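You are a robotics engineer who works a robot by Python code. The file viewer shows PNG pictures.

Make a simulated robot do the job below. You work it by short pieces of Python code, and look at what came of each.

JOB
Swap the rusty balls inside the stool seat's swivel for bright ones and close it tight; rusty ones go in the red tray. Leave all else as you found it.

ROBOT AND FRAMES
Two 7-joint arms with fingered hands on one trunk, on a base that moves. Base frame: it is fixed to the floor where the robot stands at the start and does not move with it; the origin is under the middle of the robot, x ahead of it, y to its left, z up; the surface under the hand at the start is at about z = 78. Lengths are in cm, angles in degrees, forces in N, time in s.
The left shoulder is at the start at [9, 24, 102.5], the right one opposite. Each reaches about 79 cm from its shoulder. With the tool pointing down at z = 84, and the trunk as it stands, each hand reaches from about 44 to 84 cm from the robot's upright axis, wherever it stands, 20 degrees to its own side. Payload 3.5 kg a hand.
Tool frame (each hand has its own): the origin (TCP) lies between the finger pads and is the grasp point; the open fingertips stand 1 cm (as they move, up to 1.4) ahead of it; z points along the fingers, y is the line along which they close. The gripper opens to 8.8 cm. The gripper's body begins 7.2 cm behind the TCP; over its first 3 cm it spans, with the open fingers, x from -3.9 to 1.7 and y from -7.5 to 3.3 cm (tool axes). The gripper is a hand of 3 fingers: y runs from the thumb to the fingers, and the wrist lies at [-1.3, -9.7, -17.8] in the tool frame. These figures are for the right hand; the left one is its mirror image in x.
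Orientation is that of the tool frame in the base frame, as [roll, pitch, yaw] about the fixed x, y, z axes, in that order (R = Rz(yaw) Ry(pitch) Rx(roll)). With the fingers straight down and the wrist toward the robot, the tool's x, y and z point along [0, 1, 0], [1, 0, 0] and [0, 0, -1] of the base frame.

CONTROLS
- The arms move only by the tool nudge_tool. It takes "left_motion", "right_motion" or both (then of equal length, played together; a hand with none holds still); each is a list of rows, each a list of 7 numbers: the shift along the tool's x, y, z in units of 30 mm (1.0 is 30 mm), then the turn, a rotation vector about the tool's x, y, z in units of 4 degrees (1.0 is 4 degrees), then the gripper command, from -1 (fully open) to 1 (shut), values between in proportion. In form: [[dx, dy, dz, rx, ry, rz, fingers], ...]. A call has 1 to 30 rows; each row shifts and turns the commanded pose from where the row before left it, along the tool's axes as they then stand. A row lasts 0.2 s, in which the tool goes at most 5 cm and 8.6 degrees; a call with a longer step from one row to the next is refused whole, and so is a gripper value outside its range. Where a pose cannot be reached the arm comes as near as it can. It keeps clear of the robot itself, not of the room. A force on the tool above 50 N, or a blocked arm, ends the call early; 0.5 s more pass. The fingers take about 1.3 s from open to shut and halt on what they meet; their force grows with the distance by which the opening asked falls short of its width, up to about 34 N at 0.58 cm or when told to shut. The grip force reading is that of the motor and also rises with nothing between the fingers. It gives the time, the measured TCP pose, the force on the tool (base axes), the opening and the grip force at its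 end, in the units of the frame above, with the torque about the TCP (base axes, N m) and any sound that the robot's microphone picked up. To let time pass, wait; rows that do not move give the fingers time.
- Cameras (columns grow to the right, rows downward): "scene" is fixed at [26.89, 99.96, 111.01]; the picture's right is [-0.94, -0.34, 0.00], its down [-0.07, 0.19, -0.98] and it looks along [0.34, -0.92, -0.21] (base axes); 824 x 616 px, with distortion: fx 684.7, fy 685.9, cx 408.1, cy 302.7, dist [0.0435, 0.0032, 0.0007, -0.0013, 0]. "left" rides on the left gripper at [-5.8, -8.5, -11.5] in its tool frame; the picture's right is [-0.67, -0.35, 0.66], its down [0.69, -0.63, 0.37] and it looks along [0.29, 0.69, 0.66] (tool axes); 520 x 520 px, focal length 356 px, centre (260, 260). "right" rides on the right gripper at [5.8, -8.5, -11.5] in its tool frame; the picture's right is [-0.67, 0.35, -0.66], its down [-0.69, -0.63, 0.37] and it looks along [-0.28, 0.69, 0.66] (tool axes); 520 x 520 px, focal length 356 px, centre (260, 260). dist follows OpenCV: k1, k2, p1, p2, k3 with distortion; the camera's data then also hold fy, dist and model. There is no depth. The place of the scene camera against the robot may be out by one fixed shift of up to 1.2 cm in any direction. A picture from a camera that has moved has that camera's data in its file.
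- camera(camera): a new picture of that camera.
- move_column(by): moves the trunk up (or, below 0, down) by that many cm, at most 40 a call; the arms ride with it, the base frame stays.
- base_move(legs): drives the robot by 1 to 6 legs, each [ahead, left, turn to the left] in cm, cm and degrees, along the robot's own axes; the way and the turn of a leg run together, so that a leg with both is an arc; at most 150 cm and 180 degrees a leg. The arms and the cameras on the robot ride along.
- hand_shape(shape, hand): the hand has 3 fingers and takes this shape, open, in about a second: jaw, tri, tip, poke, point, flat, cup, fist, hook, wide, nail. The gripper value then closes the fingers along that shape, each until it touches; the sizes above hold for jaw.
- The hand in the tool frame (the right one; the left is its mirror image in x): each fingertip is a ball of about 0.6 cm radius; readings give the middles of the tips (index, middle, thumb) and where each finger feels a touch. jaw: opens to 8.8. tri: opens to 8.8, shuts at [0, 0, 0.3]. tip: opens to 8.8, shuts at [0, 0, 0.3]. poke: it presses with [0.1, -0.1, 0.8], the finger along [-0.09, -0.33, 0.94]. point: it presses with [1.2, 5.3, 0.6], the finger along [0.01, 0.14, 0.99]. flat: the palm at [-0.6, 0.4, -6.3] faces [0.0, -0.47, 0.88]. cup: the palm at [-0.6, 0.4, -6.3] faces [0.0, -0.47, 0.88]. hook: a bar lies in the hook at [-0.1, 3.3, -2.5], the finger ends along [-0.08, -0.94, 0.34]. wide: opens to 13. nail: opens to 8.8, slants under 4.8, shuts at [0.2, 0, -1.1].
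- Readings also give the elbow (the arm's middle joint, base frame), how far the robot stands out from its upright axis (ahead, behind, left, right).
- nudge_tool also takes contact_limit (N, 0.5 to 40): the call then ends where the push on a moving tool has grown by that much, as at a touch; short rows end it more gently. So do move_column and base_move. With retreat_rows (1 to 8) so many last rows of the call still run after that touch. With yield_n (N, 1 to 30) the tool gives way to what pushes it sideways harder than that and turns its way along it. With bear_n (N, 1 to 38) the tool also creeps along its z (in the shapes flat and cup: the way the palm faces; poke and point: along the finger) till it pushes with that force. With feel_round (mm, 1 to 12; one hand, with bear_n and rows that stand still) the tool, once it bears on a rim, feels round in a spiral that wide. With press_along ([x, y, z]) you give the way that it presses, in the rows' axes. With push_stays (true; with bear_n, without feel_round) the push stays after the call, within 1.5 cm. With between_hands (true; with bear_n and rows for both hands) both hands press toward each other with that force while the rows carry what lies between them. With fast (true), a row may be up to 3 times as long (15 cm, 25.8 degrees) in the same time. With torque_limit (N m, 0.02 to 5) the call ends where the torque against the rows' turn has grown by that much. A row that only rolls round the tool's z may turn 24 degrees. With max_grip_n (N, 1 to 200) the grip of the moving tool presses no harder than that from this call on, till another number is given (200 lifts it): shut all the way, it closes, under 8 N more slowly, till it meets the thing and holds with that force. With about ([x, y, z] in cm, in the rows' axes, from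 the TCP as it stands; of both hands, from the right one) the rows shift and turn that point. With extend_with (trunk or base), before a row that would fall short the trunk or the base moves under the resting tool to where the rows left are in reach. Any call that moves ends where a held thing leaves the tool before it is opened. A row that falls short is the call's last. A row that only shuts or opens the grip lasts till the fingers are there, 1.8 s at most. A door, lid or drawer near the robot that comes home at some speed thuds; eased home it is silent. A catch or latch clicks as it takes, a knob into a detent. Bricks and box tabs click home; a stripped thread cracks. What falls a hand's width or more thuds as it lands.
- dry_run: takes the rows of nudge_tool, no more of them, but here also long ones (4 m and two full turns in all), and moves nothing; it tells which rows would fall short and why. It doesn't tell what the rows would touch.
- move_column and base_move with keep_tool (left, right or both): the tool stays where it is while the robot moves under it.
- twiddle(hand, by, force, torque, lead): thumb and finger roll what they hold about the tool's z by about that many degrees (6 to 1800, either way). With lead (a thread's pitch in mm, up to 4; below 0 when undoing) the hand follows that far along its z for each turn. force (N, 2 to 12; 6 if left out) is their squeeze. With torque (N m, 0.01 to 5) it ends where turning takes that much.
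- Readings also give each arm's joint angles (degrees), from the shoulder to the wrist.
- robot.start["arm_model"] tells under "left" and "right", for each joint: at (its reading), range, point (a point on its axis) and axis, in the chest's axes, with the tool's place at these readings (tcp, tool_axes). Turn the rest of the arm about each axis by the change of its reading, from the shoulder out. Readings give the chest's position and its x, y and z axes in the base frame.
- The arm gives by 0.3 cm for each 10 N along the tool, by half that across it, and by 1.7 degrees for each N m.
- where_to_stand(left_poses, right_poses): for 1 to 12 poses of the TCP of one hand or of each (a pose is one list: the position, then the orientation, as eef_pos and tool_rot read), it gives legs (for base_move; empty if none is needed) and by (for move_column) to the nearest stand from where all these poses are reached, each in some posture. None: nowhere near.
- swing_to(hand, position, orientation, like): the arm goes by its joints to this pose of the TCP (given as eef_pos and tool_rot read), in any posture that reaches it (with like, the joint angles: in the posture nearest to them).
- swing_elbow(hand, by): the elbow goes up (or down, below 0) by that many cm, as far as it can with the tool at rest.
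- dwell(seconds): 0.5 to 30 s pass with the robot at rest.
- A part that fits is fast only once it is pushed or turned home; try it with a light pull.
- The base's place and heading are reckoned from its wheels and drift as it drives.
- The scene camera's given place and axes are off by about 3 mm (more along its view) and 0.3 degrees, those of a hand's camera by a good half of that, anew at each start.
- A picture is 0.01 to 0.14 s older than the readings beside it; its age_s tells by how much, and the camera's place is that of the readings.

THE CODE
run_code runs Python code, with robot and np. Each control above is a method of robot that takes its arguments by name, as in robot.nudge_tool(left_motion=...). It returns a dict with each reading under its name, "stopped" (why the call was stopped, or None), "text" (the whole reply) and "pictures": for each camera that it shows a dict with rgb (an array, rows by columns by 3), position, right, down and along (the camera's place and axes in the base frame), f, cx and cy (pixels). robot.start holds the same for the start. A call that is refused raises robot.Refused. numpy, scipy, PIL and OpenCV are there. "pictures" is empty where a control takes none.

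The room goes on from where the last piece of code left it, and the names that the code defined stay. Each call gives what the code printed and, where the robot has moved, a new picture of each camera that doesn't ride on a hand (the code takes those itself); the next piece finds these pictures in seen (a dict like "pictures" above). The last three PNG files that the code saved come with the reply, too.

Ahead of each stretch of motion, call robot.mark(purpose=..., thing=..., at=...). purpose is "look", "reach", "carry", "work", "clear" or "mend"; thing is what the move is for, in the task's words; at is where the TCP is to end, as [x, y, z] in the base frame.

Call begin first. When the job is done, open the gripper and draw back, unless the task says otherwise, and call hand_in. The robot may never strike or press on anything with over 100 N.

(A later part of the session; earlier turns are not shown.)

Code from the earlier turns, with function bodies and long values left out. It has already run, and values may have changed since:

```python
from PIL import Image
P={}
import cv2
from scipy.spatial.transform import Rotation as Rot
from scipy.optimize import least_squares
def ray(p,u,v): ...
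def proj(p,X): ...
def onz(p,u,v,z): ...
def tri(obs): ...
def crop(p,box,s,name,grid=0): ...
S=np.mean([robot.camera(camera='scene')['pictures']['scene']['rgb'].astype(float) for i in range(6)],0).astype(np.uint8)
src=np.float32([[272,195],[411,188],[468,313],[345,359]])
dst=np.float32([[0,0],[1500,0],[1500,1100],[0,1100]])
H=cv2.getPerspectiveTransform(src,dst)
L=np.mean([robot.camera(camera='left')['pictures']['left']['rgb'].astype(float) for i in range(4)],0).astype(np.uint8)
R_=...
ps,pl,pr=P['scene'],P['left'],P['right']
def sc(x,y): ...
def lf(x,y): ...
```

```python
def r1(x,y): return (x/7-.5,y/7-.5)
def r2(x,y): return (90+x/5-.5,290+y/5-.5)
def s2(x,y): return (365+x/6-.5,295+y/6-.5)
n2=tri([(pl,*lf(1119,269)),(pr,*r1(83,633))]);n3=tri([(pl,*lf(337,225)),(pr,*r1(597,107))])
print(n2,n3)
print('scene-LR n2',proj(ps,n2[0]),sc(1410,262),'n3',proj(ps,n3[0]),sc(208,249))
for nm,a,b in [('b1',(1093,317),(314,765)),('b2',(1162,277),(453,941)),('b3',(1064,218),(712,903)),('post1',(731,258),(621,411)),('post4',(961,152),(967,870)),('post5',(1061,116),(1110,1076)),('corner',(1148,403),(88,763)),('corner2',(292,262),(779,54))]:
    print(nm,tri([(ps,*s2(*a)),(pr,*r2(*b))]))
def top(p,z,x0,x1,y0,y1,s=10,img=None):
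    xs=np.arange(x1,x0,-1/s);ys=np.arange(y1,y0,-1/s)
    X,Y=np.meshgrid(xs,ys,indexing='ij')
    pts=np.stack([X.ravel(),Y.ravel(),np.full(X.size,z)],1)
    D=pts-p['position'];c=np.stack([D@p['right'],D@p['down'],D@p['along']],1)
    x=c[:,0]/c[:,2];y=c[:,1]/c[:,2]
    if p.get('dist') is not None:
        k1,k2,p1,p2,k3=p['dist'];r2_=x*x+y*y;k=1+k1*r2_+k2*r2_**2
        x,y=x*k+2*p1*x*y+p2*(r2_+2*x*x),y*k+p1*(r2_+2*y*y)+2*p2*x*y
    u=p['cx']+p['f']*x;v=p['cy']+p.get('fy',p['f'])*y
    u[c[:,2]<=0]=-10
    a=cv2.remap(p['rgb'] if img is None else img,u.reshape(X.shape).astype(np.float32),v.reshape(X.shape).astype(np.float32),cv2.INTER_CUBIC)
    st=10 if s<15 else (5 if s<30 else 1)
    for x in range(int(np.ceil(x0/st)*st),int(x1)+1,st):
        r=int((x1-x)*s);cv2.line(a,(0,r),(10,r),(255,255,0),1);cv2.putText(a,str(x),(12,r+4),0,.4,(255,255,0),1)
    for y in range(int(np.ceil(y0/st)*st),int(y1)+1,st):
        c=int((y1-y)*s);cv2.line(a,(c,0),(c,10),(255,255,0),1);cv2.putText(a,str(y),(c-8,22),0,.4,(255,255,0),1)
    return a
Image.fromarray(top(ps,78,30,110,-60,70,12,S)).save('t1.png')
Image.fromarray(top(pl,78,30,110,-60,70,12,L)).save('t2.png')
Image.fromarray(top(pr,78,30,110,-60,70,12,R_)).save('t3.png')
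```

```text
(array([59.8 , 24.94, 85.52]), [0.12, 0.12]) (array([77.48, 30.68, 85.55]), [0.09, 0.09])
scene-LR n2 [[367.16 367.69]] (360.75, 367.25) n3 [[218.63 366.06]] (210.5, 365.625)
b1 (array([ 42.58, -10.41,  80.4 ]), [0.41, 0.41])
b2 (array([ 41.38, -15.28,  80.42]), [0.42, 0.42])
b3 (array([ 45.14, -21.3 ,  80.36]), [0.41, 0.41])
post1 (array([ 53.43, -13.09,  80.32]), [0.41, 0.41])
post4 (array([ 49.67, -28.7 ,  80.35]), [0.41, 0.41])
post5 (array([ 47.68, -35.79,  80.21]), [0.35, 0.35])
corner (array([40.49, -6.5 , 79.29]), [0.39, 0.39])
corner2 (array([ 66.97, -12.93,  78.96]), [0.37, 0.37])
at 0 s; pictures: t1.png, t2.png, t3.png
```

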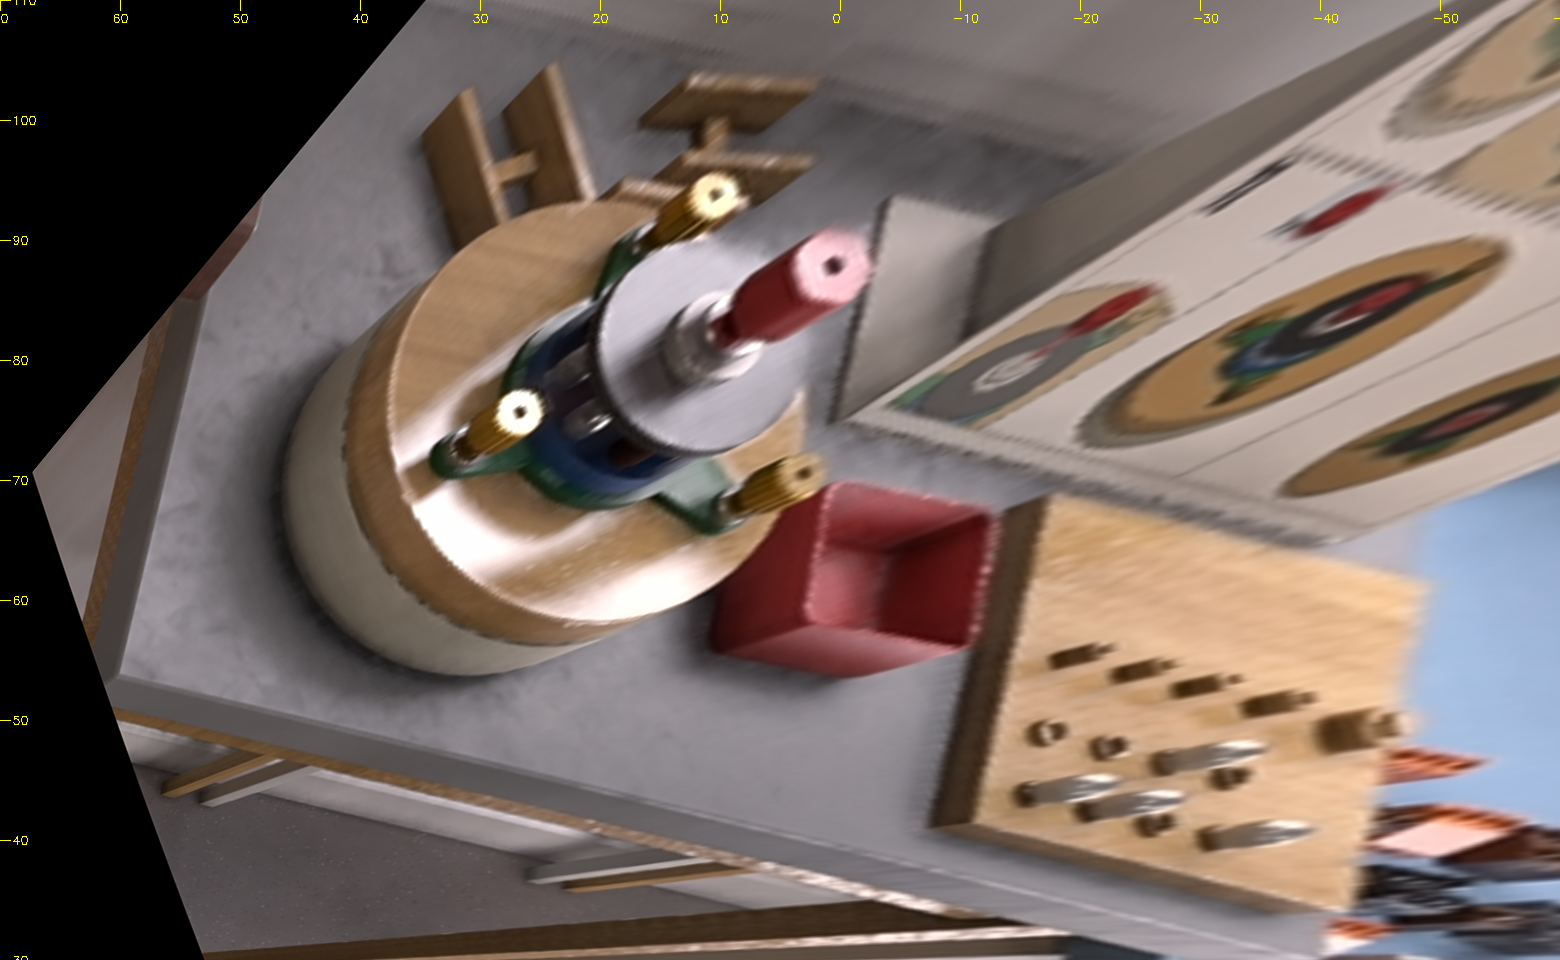

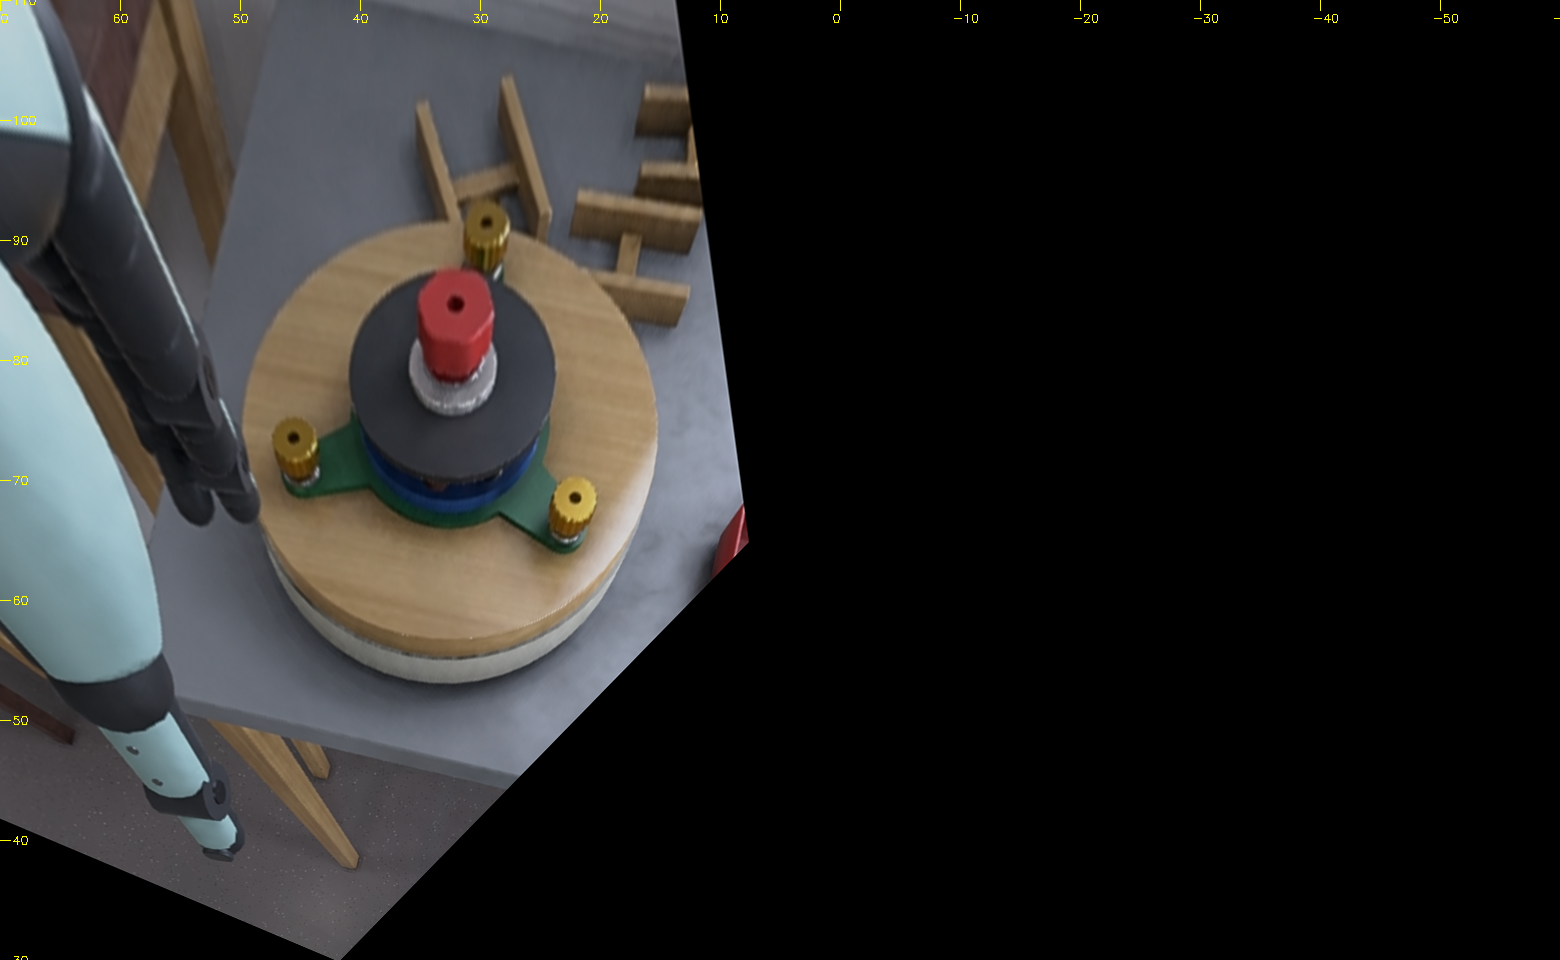

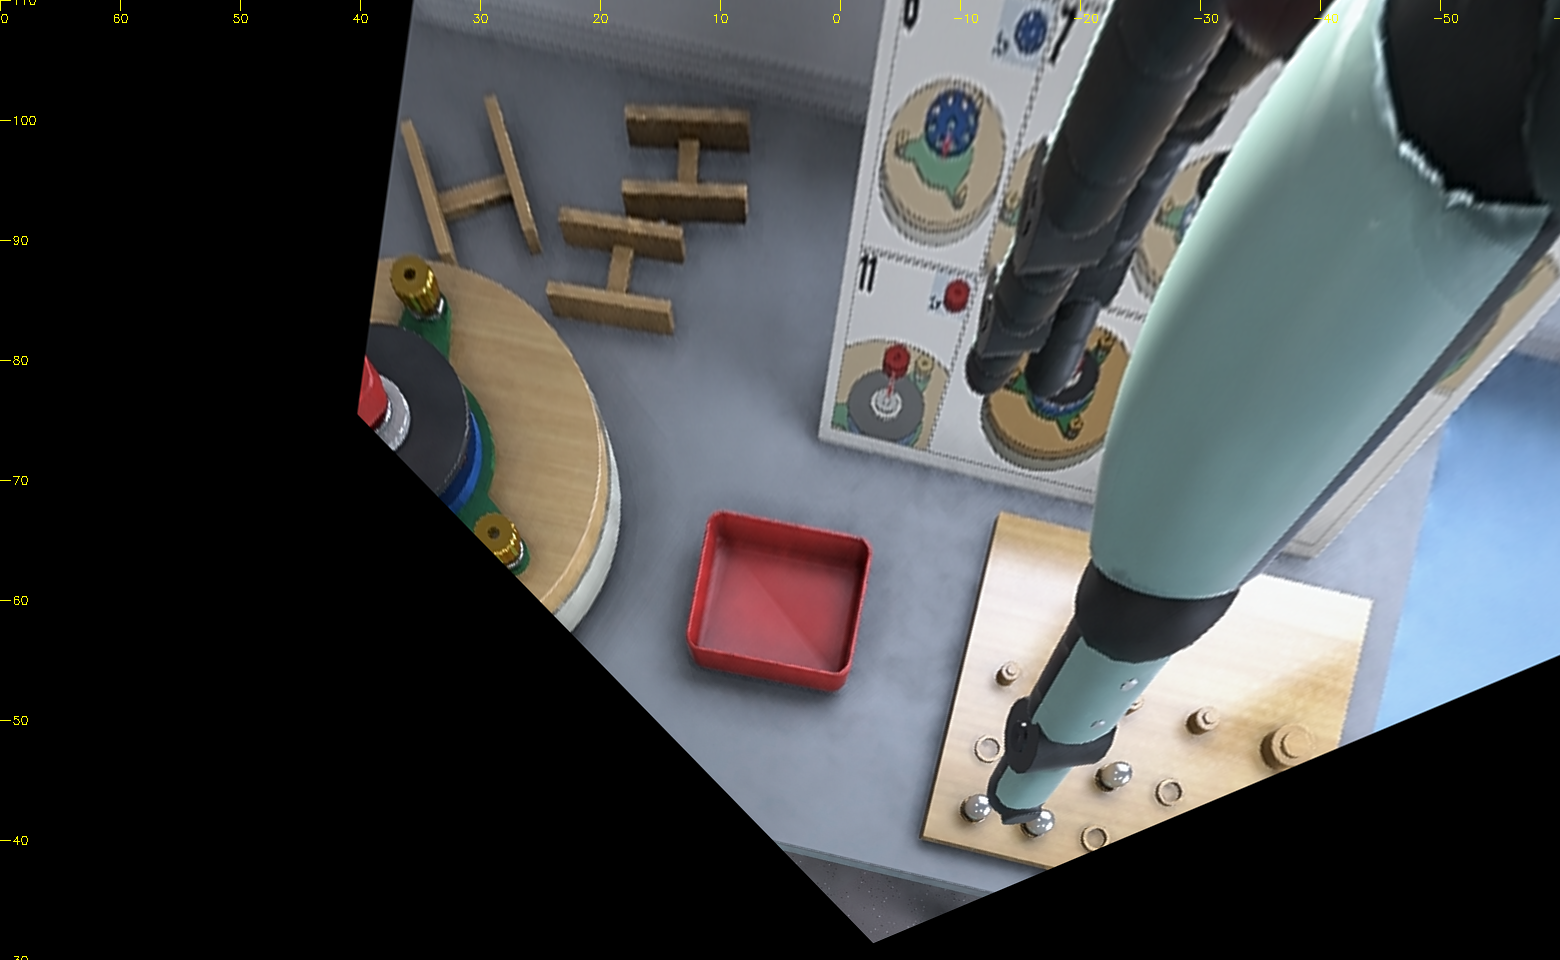

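```python
# scene camera shift from shared points
def shifted(p,s):
    q=dict(p);q['position']=p['position']+np.array(s);return q
pairs=[((pl,*lf(375,397)),sc(720,149)),((pl,*lf(157,1062)),sc(537,635)),((pl,*lf(1119,269)),sc(1410,262)),((pl,*lf(337,225)),sc(208,249))]
ps2=shifted(ps,[-0.6,0.2,0.45])
for a,b in pairs: print(tri([a,(ps2,*b)]))
C=tri([pairs[0][0],(ps2,*pairs[0][1])])[0]
def circ(c,r,z,n=180):
    t=np.linspace(0,2*np.pi,n);return np.stack([c[0]+r*np.cos(t),c[1]+r*np.sin(t),np.full(n,z)],1)
def fitc(obs,c,r0,z0,free_c=False):
    def f(x):
        cc=x[2:4] if free_c else c
        return [np.linalg.norm(onz(p,u,v,x[1])[:2]-cc[:2])-x[0] for p,u,v in obs]
    s=least_squares(f,[r0,z0]+(list(c[:2]) if free_c else []));return s.x,np.abs(s.fun).max()
plate=[(ps2,*sc(*q)) for q in [(257,372),(1184,318),(720,479),(500,470),(950,446),(1100,392),(330,428),(350,290),(500,235),(1100,245)]]+[(pl,*lf(*q)) for q in [(680,160),(179,680),(830,330),(350,843),(240,470),(500,228),(700,635),(790,470),(530,785)]]
print('plate top',fitc(plate,C,6.7,86),fitc(plate,C,6.7,86,True))
ww=[(ps2,*sc(*q)) for q in [(540,316),(920,297),(730,360),(620,352),(850,342)]]+[(pl,*lf(*q)) for q in [(550,341),(598,420),(328,570),(410,622),(530,550)]]
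print('white washer top',fitc(ww,C,2.7,86))
sw=[(ps2,*sc(*q)) for q in [(592,285),(862,272),(725,318),(650,310),(810,306)]]
print('steel washer top',fitc(sw,C,2,86))
cg=[(ps2,*sc(*q)) for q in [(293,500),(1158,430),(720,590),(900,566),(1060,512),(400,565)]]+[(pl,*lf(*q)) for q in [(420,873),(600,795),(750,660),(850,470)]]
print('cage top',fitc(cg,C,6,84))
gp=[(ps2,*sc(*q)) for q in [(238,530),(1218,455),(900,640),(1100,578),(330,620)]]+[(pl,*lf(*q)) for q in [(440,935),(620,875),(780,740),(880,580),(900,320)]]
print('green top',fitc(gp,C,7,83))
for nm,qs in [('nut top',[(577,160),(640,120),(800,112),(872,150),(800,184),(660,190)])]:
    print([ (onz(ps2,*sc(*q),C[2])-C)[:2] for q in qs])
print([ (onz(pl,*lf(*q),C[2])-C)[:2] for q in [(420,288),(478,298),(470,380),(370,500),(320,513),(275,470),(300,400),(370,315)]])
Image.fromarray(top(pl,C[2],C[0]-4,C[0]+4,C[1]-4,C[1]+4,100,L)).save('t2.png')
Image.fromarray(top(ps2,C[2],C[0]-4,C[0]+4,C[1]-4,C[1]+4,100,S)).save('t1.png')
```

```text
(array([67.43, 32.92, 88.93]), [0.24, 0.24])
(array([64.09, 43.16, 85.62]), [0.23, 0.23])
(array([60.01, 24.98, 85.73]), [0.19, 0.19])
(array([78.09, 30.68, 85.62]), [0.27, 0.27])
plate top (array([ 6.53, 86.29]), np.float64(0.8079387035932344)) (array([ 6.5 , 86.44, 67.01, 33.07]), np.float64(0.5849977470910241))
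white washer top (array([ 2.79, 86.78]), np.float64(0.5641939298723364))
steel washer top (array([ 6.79, 84.82]), np.float64(1.2830843071204336))
cage top (array([ 6.49, 84.79]), np.float64(0.3280064897254169))
green top (array([ 7.2 , 83.98]), np.float64(0.36627461249564863))
[array([2.17, 0.6 ]), array([ 2.45, -1.57]), array([ 0.42, -2.77]), array([-1.62, -1.32]), array([-1.52,  0.58]), array([0.21, 1.53])]
[array([ 0.66, -1.69]), array([-0.84, -2.09]), array([-2.21, -1.08]), array([-2.32,  1.21]), array([-1.48,  1.87]), array([0.39, 1.88]), array([1.23, 0.81]), array([ 1.3, -0.9])]
at 0 s; pictures: t2.png, t1.png
```

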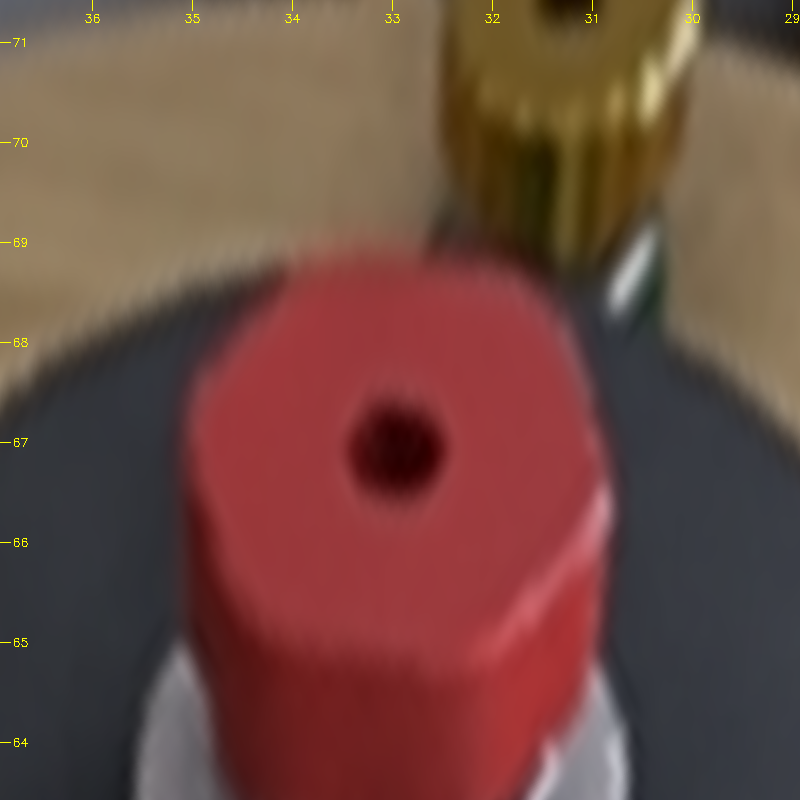

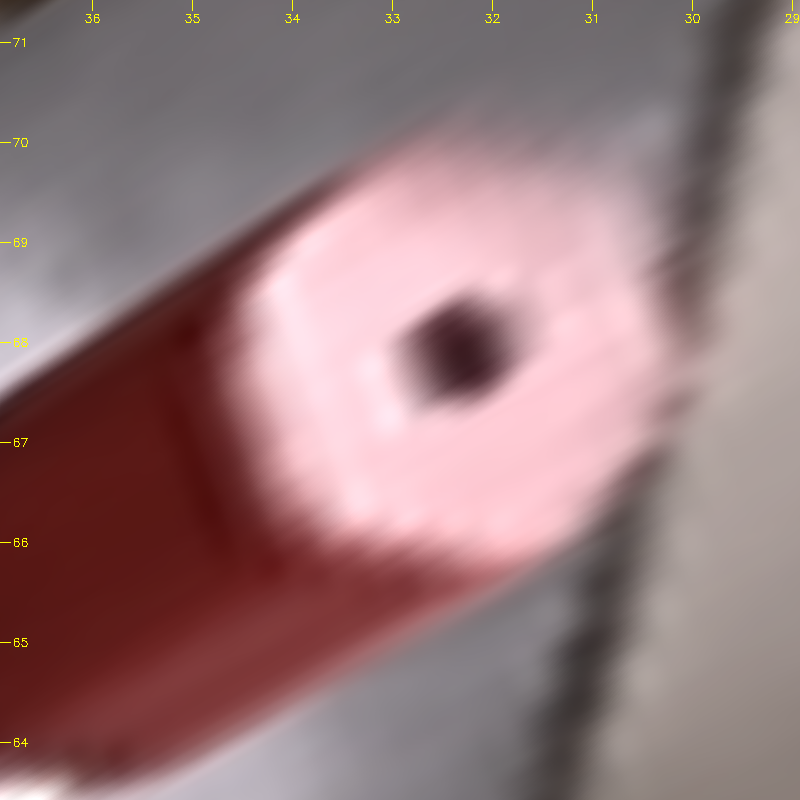

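```python
def W(l=None,r=None):
    kw={}
    if l: kw['left_poses']=l
    if r: kw['right_poses']=r
    try:
        x=robot.where_to_stand(**kw); print(x['text'] if isinstance(x,dict) else x)
    except robot.Refused as e: print('refused',e)
def D(x,y,z,psi=0): return [x,y,z,180,0,90+psi]
Lp=[D(67,33,88,-30),D(67,33,88,30),D(67,33,85,0),D(67,33,95,0)]
W(Lp)
W(Lp+[D(42,-10,81,-45),D(41,-15,81,-45),D(45,-21,81,-45),D(39,-25,81,-50),D(58,5,82,-20),D(72,33,85,0)])
W(Lp+[D(42,-10,81,-45),D(41,-15,81,-45),D(45,-21,81,-45),D(39,-25,81,-50),D(58,5,82,-20),D(72,33,85,0),D(87,18,80,-5)])
Rp=[D(71,36,85,40),D(71,36,92,40),D(63,30,85,40),D(42,-10,81,0),D(41,-15,81,0),D(45,-21,81,0),D(39,-25,81,-10),D(58,5,82,20)]
W(Lp,Rp)
W(None,[D(67,33,85,45)])
W(None,[D(42,-10,81,0),D(41,-15,81,0),D(45,-21,81,0),D(39,-25,81,-10)])
```

```text
legs: [[7.5, 0.0, 0.0]]
by: 0.0
legs: [[0.0, 0.0, -15.0]]
by: 0.0
legs: [[7.5, 7.5, 0.0], [0.0, 0.0, -30.0]]
by: 0.0
legs: [[22.5, 30.0, 0.0]]
by: 10.0
legs: [[15.0, 15.0, 0.0]]
by: -10.0
legs: []
by: 10.0
at 0 s; pictures: scene
```

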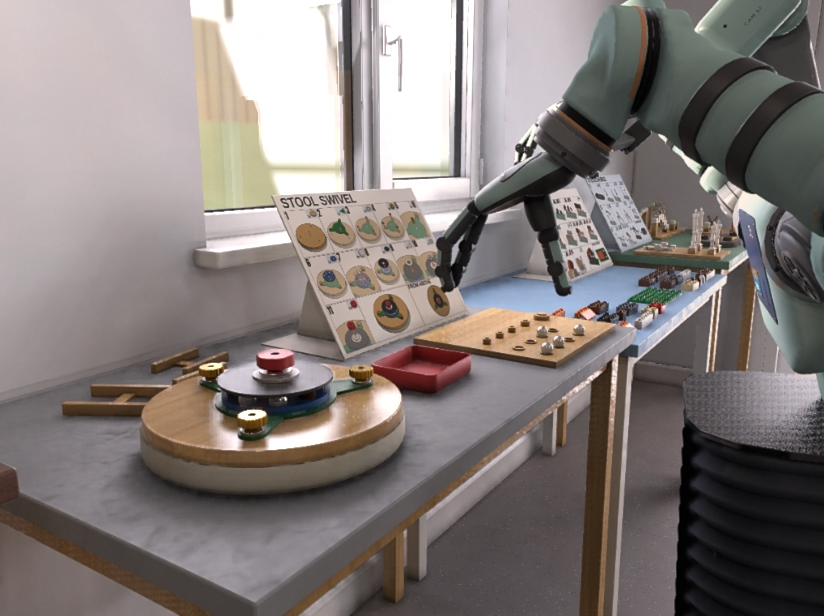

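```python
AM=robot.start['arm_model']
def rodr(a,t):
    a=np.array(a,float);a/=np.linalg.norm(a);K=np.array([[0,-a[2],a[1]],[a[2],0,-a[0]],[-a[1],a[0],0]])
    return np.eye(3)+np.sin(t)*K+(1-np.cos(t))*K@K
def fk_chest(h,q):
    m=AM[h];R=np.eye(3);t=np.zeros(3);pts=[];axs=[]
    for i in range(7):
        p=np.array(m['point'][i]);pts.append(R@p+t);axs.append(R@np.array(m['axis'][i]))
        Ri=rodr(m['axis'][i],np.radians(q[i]-m['at'][i]))
        t=t+R@(p-Ri@p);R=R@Ri
    return R@np.array(m['tcp'])+t,R@np.array(m['tool_axes']).T,np.array(pts),np.array(axs)
def chest_of(st): return np.array(st['chest position']),np.array(st['chest axes']).T
def fk(h,q,ch):
    p,R,pts,axs=fk_chest(h,q);return ch[1]@p+ch[0],ch[1]@R,pts@ch[1].T+ch[0],axs@ch[1].T
ch0=chest_of(robot.start)
for h in('left','right'):
    p,R,pts,_=fk(h,AM[h]['at'],ch0);print(p,R,pts)
def Rd(psi,tilt=0,side=0):
    return Rot.from_euler('z',psi,degrees=True).as_matrix()@np.array([[0,1,0],[1,0,0],[0,0,-1.]])@Rot.from_euler('xy',[tilt,side],degrees=True).as_matrix()
def ik(h,pos,R,ch,q0=None,it=60):
    q=np.array(AM[h]['at'] if q0 is None else q0,float);rg=np.array(AM[h]['range'])
    for k in range(it):
        p,Rc,pts,axs=fk(h,q,ch)
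        e=np.r_[np.array(pos)-p,20*Rot.from_matrix(R@Rc.T).as_rotvec()]
        if np.linalg.norm(e)<.01:break
        J=np.r_[np.cross(axs,p-pts).T,20*axs.T]
        dq=np.degrees(J.T@np.linalg.solve(J@J.T+1.0*np.eye(6),e))
        dq*=min(1,15/np.abs(dq).max())
        q=np.clip(q+dq,rg[:,0],rg[:,1])
    return q,np.linalg.norm(e)
def moved(ch,x,y,th,dz=0):
    Rz=Rot.from_euler('z',th,degrees=True).as_matrix();return Rz@ch[0]+[x,y,dz],Rz@ch[1]
def wd(h,pose,ch):
    Rr=Rd(pose[5]-90);w=np.array(pose[:3])+Rr@np.array([1.3 if h=='left' else -1.3,-9.7,-17.8])
    s=fk(h,AM[h]['at'],ch)[2][1];return np.linalg.norm(w-s)
for st in [(0,0,0),(7.5,0,0),(7,5,-13),(10,8,-20),(10,15,0),(12,20,0),(12,22,-13),(10,15,15)]:
    ch=moved(ch0,*st)
    print(st,'L',[int(wd('left',p,ch)) for p in Lp+[D(42,-10,81,-45),D(45,-21,81,-45),D(39,-25,81,-50),D(87,18,80,-5)]],'R',[int(wd('right',p,ch)) for p in Rp])
```

```text
[38.49 40.28 99.99] [[ 0.  1.  0.]
 [ 1. -0.  0.]
 [ 0.  0. -1.]] [[  9.6   17.22 102.14]
 [  9.    23.93 102.44]
 [  7.76  32.87 102.27]
 [  7.22  54.1  103.5 ]
 [ 14.9   51.75 108.74]
 [ 28.77  41.54 117.75]
 [ 32.09  41.55 113.37]]
[ 40.17   0.04 108.79] [[-0.  1.  0.]
 [ 1.  0.  0.]
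 [ 0.  0. -1.]] [[  9.6  -17.38 102.14]
 [ 11.68 -23.05 105.15]
 [ 17.88 -25.91 111.06]
 [ 32.85 -29.87 125.66]
 [ 33.44 -20.43 127.34]
 [ 30.45  -1.25 126.56]
 [ 33.77  -1.24 122.17]]
(0, 0, 0) L [52, 49, 49, 50, 37, 47, 47, 68] R [73, 74, 64, 24, 21, 24, 18, 44]
(7.5, 0, 0) L [45, 41, 42, 43, 32, 43, 44, 61] R [68, 68, 59, 18, 15, 17, 11, 38]
(7, 5, -13) L [40, 37, 37, 38, 32, 43, 44, 56] R [70, 70, 60, 21, 19, 23, 17, 41]
(10, 8, -20) L [34, 31, 31, 33, 31, 42, 44, 51] R [69, 69, 59, 21, 19, 23, 18, 40]
(10, 15, 0) L [40, 40, 38, 39, 44, 55, 57, 61] R [56, 56, 46, 12, 14, 20, 19, 29]
(12, 20, 0) L [38, 39, 37, 38, 48, 60, 62, 61] R [51, 51, 41, 13, 16, 23, 23, 26]
(12, 22, -13) L [33, 34, 32, 34, 46, 58, 60, 56] R [56, 56, 46, 17, 19, 26, 24, 31]
(10, 15, 15) L [46, 46, 45, 46, 48, 59, 61, 68] R [49, 49, 39, 10, 14, 20, 21, 23]
at 0 s; pictures: none, as the robot has not moved
```

```python
def rel(p,st):
    Rz=Rot.from_euler('z',-st[2],degrees=True).as_matrix()
    b=np.array([-0.09,0.15,0])
    q=Rz@(np.array(p[:3])-[st[0],st[1],0]-b)+b
    return [float(v) for v in q]+[p[3],p[4],p[5]-st[2]]
def Wq(l=None,r=None):
    kw={}
    if l: kw['left_poses']=l
    if r: kw['right_poses']=r
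    x=robot.where_to_stand(**kw); return x['text'].replace('\n',' ')
for st in [(12,20,0),(12,18,-5),(13,22,-10),(11,16,0)]:
    ch=moved(ch0,*st);print('STAND',st,'edge dist',37.8-(.974*st[0]-.225*st[1]))
    for nm,p in [('far',D(72,35,85,45)),('far',D(72,35,92,45)),('near',D(63,35,85,45)),('tray',D(58,5,82,50)),('b1',D(42,-10,80.5,70)),('b1',D(42,-10,88,70)),('b1',D(42,-10,80.5,40)),('b2',D(41,-15,80.5,70)),('b2',D(41,-15,80.5,40)),('b3',D(45,-21,80.5,50)),('b4',D(39,-25,80.5,50))]:
        q,e=ik('right',p[:3],Rd(p[5]-90),ch,it=150)
        print(' R',nm,p[5]-90,int(wd('right',p,ch)),q.round(),round(e,2),Wq(None,[rel(p,st)]))
    print(' L',Wq([rel(p,st) for p in Lp+[D(67,33,88,-60),D(67,33,88,60),D(66,51,92,0)]]))
```

```text
STAND (12, 20, 0) edge dist 30.612
 R far 45 52 [ 110.   20.  -81.   68. -120.   61. -163.] 0.0 legs: [[7.5, 0.0, 0.0]] by: 0.0
 R far 45 52 [ 116.   22.  -78.   67. -116.   67. -168.] 0.0 legs: [[7.5, 0.0, 0.0]] by: 0.0
 R near 45 45 [ 113.   25.  -84.   92. -132.   66. -141.] 0.0 legs: [] by: 0.0
 R tray 50 29 [  94.   83.  -85.  133. -123.   47. -160.] 0.0 legs: [] by: 0.0
 R b1 70 24 [ 138.  134. -140.  140.  -89.   58. -172.] 25.68 legs: [] by: 0.0
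 R b1 70 23 [ 149.  139. -128.  141.  -89.   81. -172.] 25.36 legs: [] by: 0.0
 R b1 40 19 [  49.  138.  -73.  144. -112.    4. -167.] 10.57 legs: [] by: 10.0
 R b2 70 27 [ 141.  142. -139.  131.  -90.   73. -172.] 31.59 legs: [] by: 0.0
 R b2 40 23 [ 109.  146. -121.  144.  -90.   40. -172.] 18.19 legs: [] by: 0.0
 R b3 50 31 [ 140.  144. -136.  122.  -90.   68. -172.] 27.78 legs: [] by: 0.0
 R b4 50 32 [ 129.  147. -127.  122.  -88.   72. -172.] 30.92 legs: [] by: 0.0
 L legs: [] by: 0.0
STAND (12, 18, -5) edge dist 30.162
 R far 45 55 [ 112.    6.  -79.   52. -116.   60. -172.] 0.0 legs: [[7.5, 7.5, 0.0]] by: 0.0
 R far 45 55 [ 126.    9.  -91.   51.  -93.   57. -172.] 0.85 legs: [[7.5, 7.5, 0.0]] by: 0.0
 R near 45 48 [ 115.   14.  -83.   81. -128.   64. -147.] 0.0 legs: [] by: -10.0
 R tray 50 31 [  98.   71.  -84.  128. -125.   50. -159.] 0.0 legs: [] by: 0.0
 R b1 70 23 [ 104.  113. -110.  144.  -80.   38. -172.] 21.44 legs: [] by: 0.0
 R b1 70 22 [ 156.  125. -140.  143.  -86.   67. -172.] 21.79 legs: [] by: 0.0
 R b1 40 19 [  78.  124.  -90.  144. -123.   27. -166.] 11.52 legs: [] by: 10.0
 R b2 70 26 [ 155.  134. -147.  131.  -86.   68. -172.] 29.14 legs: [] by: 0.0
 R b2 40 21 [  70.  130.  -88.  144.  -90.   15. -172.] 11.09 legs: [] by: 10.0
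 R b3 50 30 [ 147.  134. -145.  126.  -90.   60. -172.] 24.12 legs: [] by: 0.0
 R b4 50 30 [ 139.  146. -134.  123.  -90.   73. -172.] 30.37 legs: [] by: 0.0
 L legs: [] by: 0.0
STAND (13, 22, -10) edge dist 30.087999999999997
 R far 45 54 [ 113.    7.  -81.   57. -113.   58. -172.] 0.01 legs: [[7.5, 7.5, 0.0]] by: 0.0
 R far 45 54 [ 127.   10.  -91.   56.  -92.   56. -172.] 1.08 legs: [[7.5, 7.5, 0.0]] by: 0.0
 R near 45 47 [ 114.   15.  -83.   85. -128.   63. -148.] 0.0 legs: [] by: 0.0
 R tray 50 32 [  97.   71.  -84.  125. -118.   48. -168.] 0.0 legs: [] by: 0.0
 R b1 70 26 [  79.  109.  -81.  136.  -69.   43. -172.] 26.53 legs: [] by: 0.0
 R b1 70 25 [ 143.  117. -129.  136.  -74.   62. -172.] 26.13 legs: [] by: 0.0
 R b1 40 21 [  21.  127.  -34.  144. -106.    9. -168.] 3.9 legs: [] by: 0.0
 R b2 70 29 [ 139.  115. -144.  125.  -68.   54. -172.] 32.9 legs: [] by: 0.0
 R b2 40 24 [ 109.  128. -118.  142.  -89.   36. -172.] 15.55 legs: [] by: 0.0
 R b3 50 33 [ 170.  137. -147.  109.  -86.   78. -172.] 31.66 legs: [] by: 0.0
 R b4 50 33 [ 152.  141. -143.  113.  -90.   78. -172.] 32.85 legs: [] by: 0.0
 L legs: [] by: 0.0
STAND (11, 16, 0) edge dist 30.685999999999996
 R far 45 55 [ 112.   10.  -80.   53. -117.   60. -169.] 0.0 legs: [[7.5, 7.5, 0.0]] by: 0.0
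 R far 45 55 [ 122.   12.  -86.   52. -102.   61. -172.] 0.16 legs: [[7.5, 7.5, 0.0]] by: 0.0
 R near 45 48 [ 114.   17.  -83.   81. -129.   65. -145.] 0.0 legs: [] by: -10.0
 R tray 50 30 [  97.   74.  -85.  130. -128.   51. -154.] 0.0 legs: [] by: 0.0
 R b1 70 22 [ 123.  121. -130.  144.  -87.   40. -172.] 20.39 legs: [] by: 0.0
 R b1 70 21 [ 151.  132. -133.  144.  -89.   70. -172.] 21.35 legs: [] by: 0.0
 R b1 40 17 [  84.  131.  -99.  144. -127.   27. -165.] 14.76 legs: [] by: 10.0
 R b2 70 24 [ 140.  135. -141.  138.  -89.   62. -172.] 26.91 legs: [] by: 0.0
 R b2 40 20 [  38.  140.  -66.  144. -102.   -3. -172.] 8.78 legs: [] by: 10.0
 R b3 50 28 [ 135.  139. -135.  130.  -90.   57. -172.] 23.23 legs: [] by: 0.0
 R b4 50 29 [ 127.  147. -127.  130.  -88.   66. -172.] 27.83 legs: [] by: 0.0
 L legs: [] by: 0.0
at 0 s; pictures: scene
```

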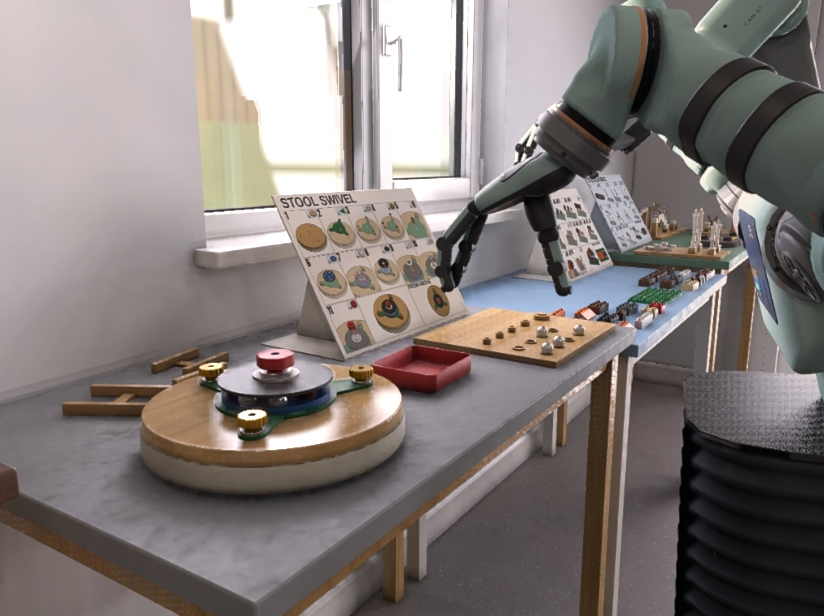

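```python
def fast_setup(h):
    m=AM[h];return np.array(m['point']),np.array([np.array(a)/np.linalg.norm(a) for a in m['axis']]),np.array(m['at']),np.array(m['range'])
def ikb(h,pos,R,ch,q0,wq=0.0):
    rg=np.array(AM[h]['range']);pos=np.array(pos,float)
    def f(q):
        p,Rc,pts,axs=fk(h,q,ch);return np.r_[p-pos,20*Rot.from_matrix(Rc@R.T).as_rotvec()]
    def J(q):
        p,Rc,pts,axs=fk(h,q,ch);return np.r_[np.cross(axs,p-pts).T,20*axs.T]*np.pi/180
    s=least_squares(f,np.clip(q0,rg[:,0]+1,rg[:,1]-1),J,bounds=(rg[:,0],rg[:,1]),max_nfev=40)
    return s.x,np.linalg.norm(s.fun)
def center(h,q,pos,R,ch,n=25):
    rg=np.array(AM[h]['range']);mid=rg.mean(1);half=(rg[:,1]-rg[:,0])/2
    for k in range(n):
        p,Rc,pts,axs=fk(h,q,ch);Jm=np.r_[np.cross(axs,p-pts).T,20*axs.T]
        nv=np.linalg.svd(Jm)[2][-1]
        u=(q-mid)/half;g=u**5/half
        st=-np.sign(g@nv)*nv*6*(1-k/n)
        q2,e=ik(h,pos,R,ch,q+st,it=8)
        if e<.05:q=q2
    return q
rng=np.random.default_rng(0)
def fams(h,p,ch,N=14):
    rg=np.array(AM[h]['range']);out=[]
    for k in range(N):
        q,e=ikb(h,p[:3],Rd(p[5]-90),ch,rng.uniform(rg[:,0],rg[:,1]))
        if e<.05:
            q=center(h,q,p[:3],Rd(p[5]-90),ch)
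            if all(np.abs(q-o).max()>15 for o in out): out.append(q)
    return out
import time
t=time.time()
ch=moved(ch0,13,21,0)
for nm,p in [('far',D(72,35,85,45)),('far',D(72,35,85,25)),('tray',D(58,5,82,20)),('b1',D(42,-10,80.5,70)),('b1',D(42,-10,80.5,-70)),('b2',D(41,-15,80.5,40)),('b3',D(45,-21,80.5,0))]:
    print(nm,p[5]-90,int(wd('right',p,ch)))
    for q in fams('right',p,ch): print('   ',q.round(),'elbow',fk('right',q,ch)[2][3].round())
print(time.time()-t)
ch=moved(ch0,7,2,-15)
print('LEFT')
for nm,p in [('nut',D(67,33,88,0)),('nut',D(67,33,88,-60)),('nut',D(67,33,88,60)),('tray',D(58,5,82,-30)),('b1',D(42,-10,80.5,-50)),('b4',D(39,-25,80.5,-60)),('H',D(87,18,80,-10))]:
    print(nm,p[5]-90,int(wd('left',p,ch)))
    for q in fams('left',p,ch): print('   ',q.round(),'elbow',fk('left',q,ch)[2][3].round())
```

```text
far 45 50
    [ 122.   22. -100.   73. -102.   45. -152.] elbow [ 54.   2. 111.]
    [106.  22. -75.  73.  88. -66.  53.] elbow [ 55.   1. 104.]
far 25 50
    [101.  17. -67.  74.  77. -86.  81.] elbow [ 55.   3. 101.]
tray 20 25
    [ -46.  143.   54.  134. -145.   49. -103.] elbow [ 41. -21. 116.]
    [  55.   66.  -38.  141.   79. -100.   88.] elbow [ 41. -26.  94.]
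b1 70 24
    [ -20.   62.   36.  142. -107.   90.  112.] elbow [ 14. -30.  92.]
    [ 123.  139. -131.  144.  -86.   57.  109.] elbow [ 15. -31. 107.]
    [-26.  68.  37. 142. 125. -80. -20.] elbow [ 14. -31.  96.]
    [127.  18. 133. 144.  48. 116. -57.] elbow [ 54.   1. 113.]
b1 -70 14
b2 40 23
    [-42.  59.  49. 144. 111. -70.  -6.] elbow [  6. -29.  97.]
    [ -42.   59.   49.  144. -107.   69.  136.] elbow [  6. -29.  97.]
b3 0 23
    [-27.  50.  46. 144.  89. -87.  41.] elbow [  8. -27.  90.]
    [ -17.   41.   47.  144. -150.  103.  157.] elbow [ 10. -24.  84.]
    [ 137.   40.  133.  144.  -36.  -91. -132.] elbow [ 50. -10. 120.]
14.4667809009552
LEFT
nut 0 37
    [ 112.    3.  103.  118.  -20. -107.  -48.] elbow [ 51.   6. 104.]
    [ -20.  103.   34.  113. -124.   64. -148.] elbow [ 33.  50. 109.]
    [  97.    1.   89.  118.   -2. -126.  -28.] elbow [51.  8. 97.]
    [  1.  94.  20. 114.  91. -77.  67.] elbow [ 34.  51. 104.]
    [ 60. 116. -54. 117.  90. -52.  67.] elbow [ 34.  48. 114.]
    [  89.  115.  -81.  118. -121.   56. -143.] elbow [ 34.  49. 113.]
nut -60 45
    [ 123.   26.  119.   95.  -36. -126.  -91.] elbow [ 53.  16. 113.]
    [ 16.  90.   9.  92. 137. -81. -18.] elbow [ 36.  50. 102.]
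    [ 21. 108. -15.  92. -59.  62. 109.] elbow [ 36.  49. 111.]
    [124.  26. 120.  95.  55. 125.   0.] elbow [ 53.  16. 113.]
    [ 78. 110. -73.  95. 154. -60. -40.] elbow [ 36.  48. 112.]
    [ -8. 115.   8.  90. -47.  57. 104.] elbow [ 36.  47. 113.]
nut 60 39
    [ 71.  -1.  52. 114.  72. 128. 140.] elbow [47. 11. 85.]
    [-29. 130.  33. 107. 107. -92. 144.] elbow [ 40.  41. 117.]
    [ -26.  132.   29.  107. -125.   89.  -89.] elbow [ 40.  41. 118.]
    [131.  -4. 123. 114. -85. -46.   6.] elbow [ 46.   1. 112.]
    [ 108.   99.  -96.  115. -148.  111. -101.] elbow [ 41.  45. 112.]
    [  75.   97.  -57.  114.  107. -122.  154.] elbow [ 41.  46. 108.]
    [  45.   80.  -14.  112.  163.  155. -146.] elbow [42. 46. 99.]
tray -30 30
    [ -48.  146.   55.  127. -141.   49. -103.] elbow [ 46.  34. 116.]
    [ 64.  68. -47. 134.  77. -95.  91.] elbow [48. 39. 97.]
    [ 103.   78.  -93.  135. -150.   70. -118.] elbow [ 49.  38. 109.]
    [103.  78. -93. 135.  68. -70. 100.] elbow [ 49.  38. 109.]
    [  51.   55.  -28.  133.   80. -112.   87.] elbow [46. 37. 89.]
b1 -50 28
    [ 37.  -4. -37. 136. 110. 158. 126.] elbow [33. 14. 75.]
    [  91.   37.  -77.  138.   75. -106.  118.] elbow [54. 21. 98.]
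b4 -60 41
    [101.  14. -78. 108.  73. -92. 102.] elbow [ 51.   8. 100.]
    [ 129.   14. -101.  108. -140.   60.  -99.] elbow [ 48.   5. 114.]
H -10 56
    [ 97.   4.  93.  62. 111.  77. 113.] elbow [52.  9. 97.]
    [ 71.  53. -34.  61.  73. -75.  42.] elbow [52. 33. 95.]
    [ 72.  17.  36.  61.  24. -95.  13.] elbow [51. 18. 88.]
    [  67.   47.  -19.   61. -162.   82.  172.] elbow [51. 31. 92.]
    [ 66.  37.  -0.  61.  54. -89.  33.] elbow [51. 27. 89.]
at 0 s; pictures: none, as the robot has not moved
```

```python
crop(R_,(95,0,255,150),7,'a.png',10)
crop(L,(235,0,395,120),7,'b.png',10)
crop(S,(50,330,250,430),7,'c.png',10)
print('sill',tri([(ps2,197,250),(pr,303,108)]))
print('card bl',tri([(ps2,345,360),(pr,196,213)]),'tl',tri([(ps2,272,195),(pr,361,94)]))
```

```text
sill (array([100.15,   1.57,  93.82]), [2.25, 2.25])
card bl (array([73.09,  1.91, 78.75]), [0.33, 0.33]) tl (array([ 87.95,  -1.81, 104.96]), [0.36, 0.36])
at 0 s; pictures: a.png, b.png, c.png
```

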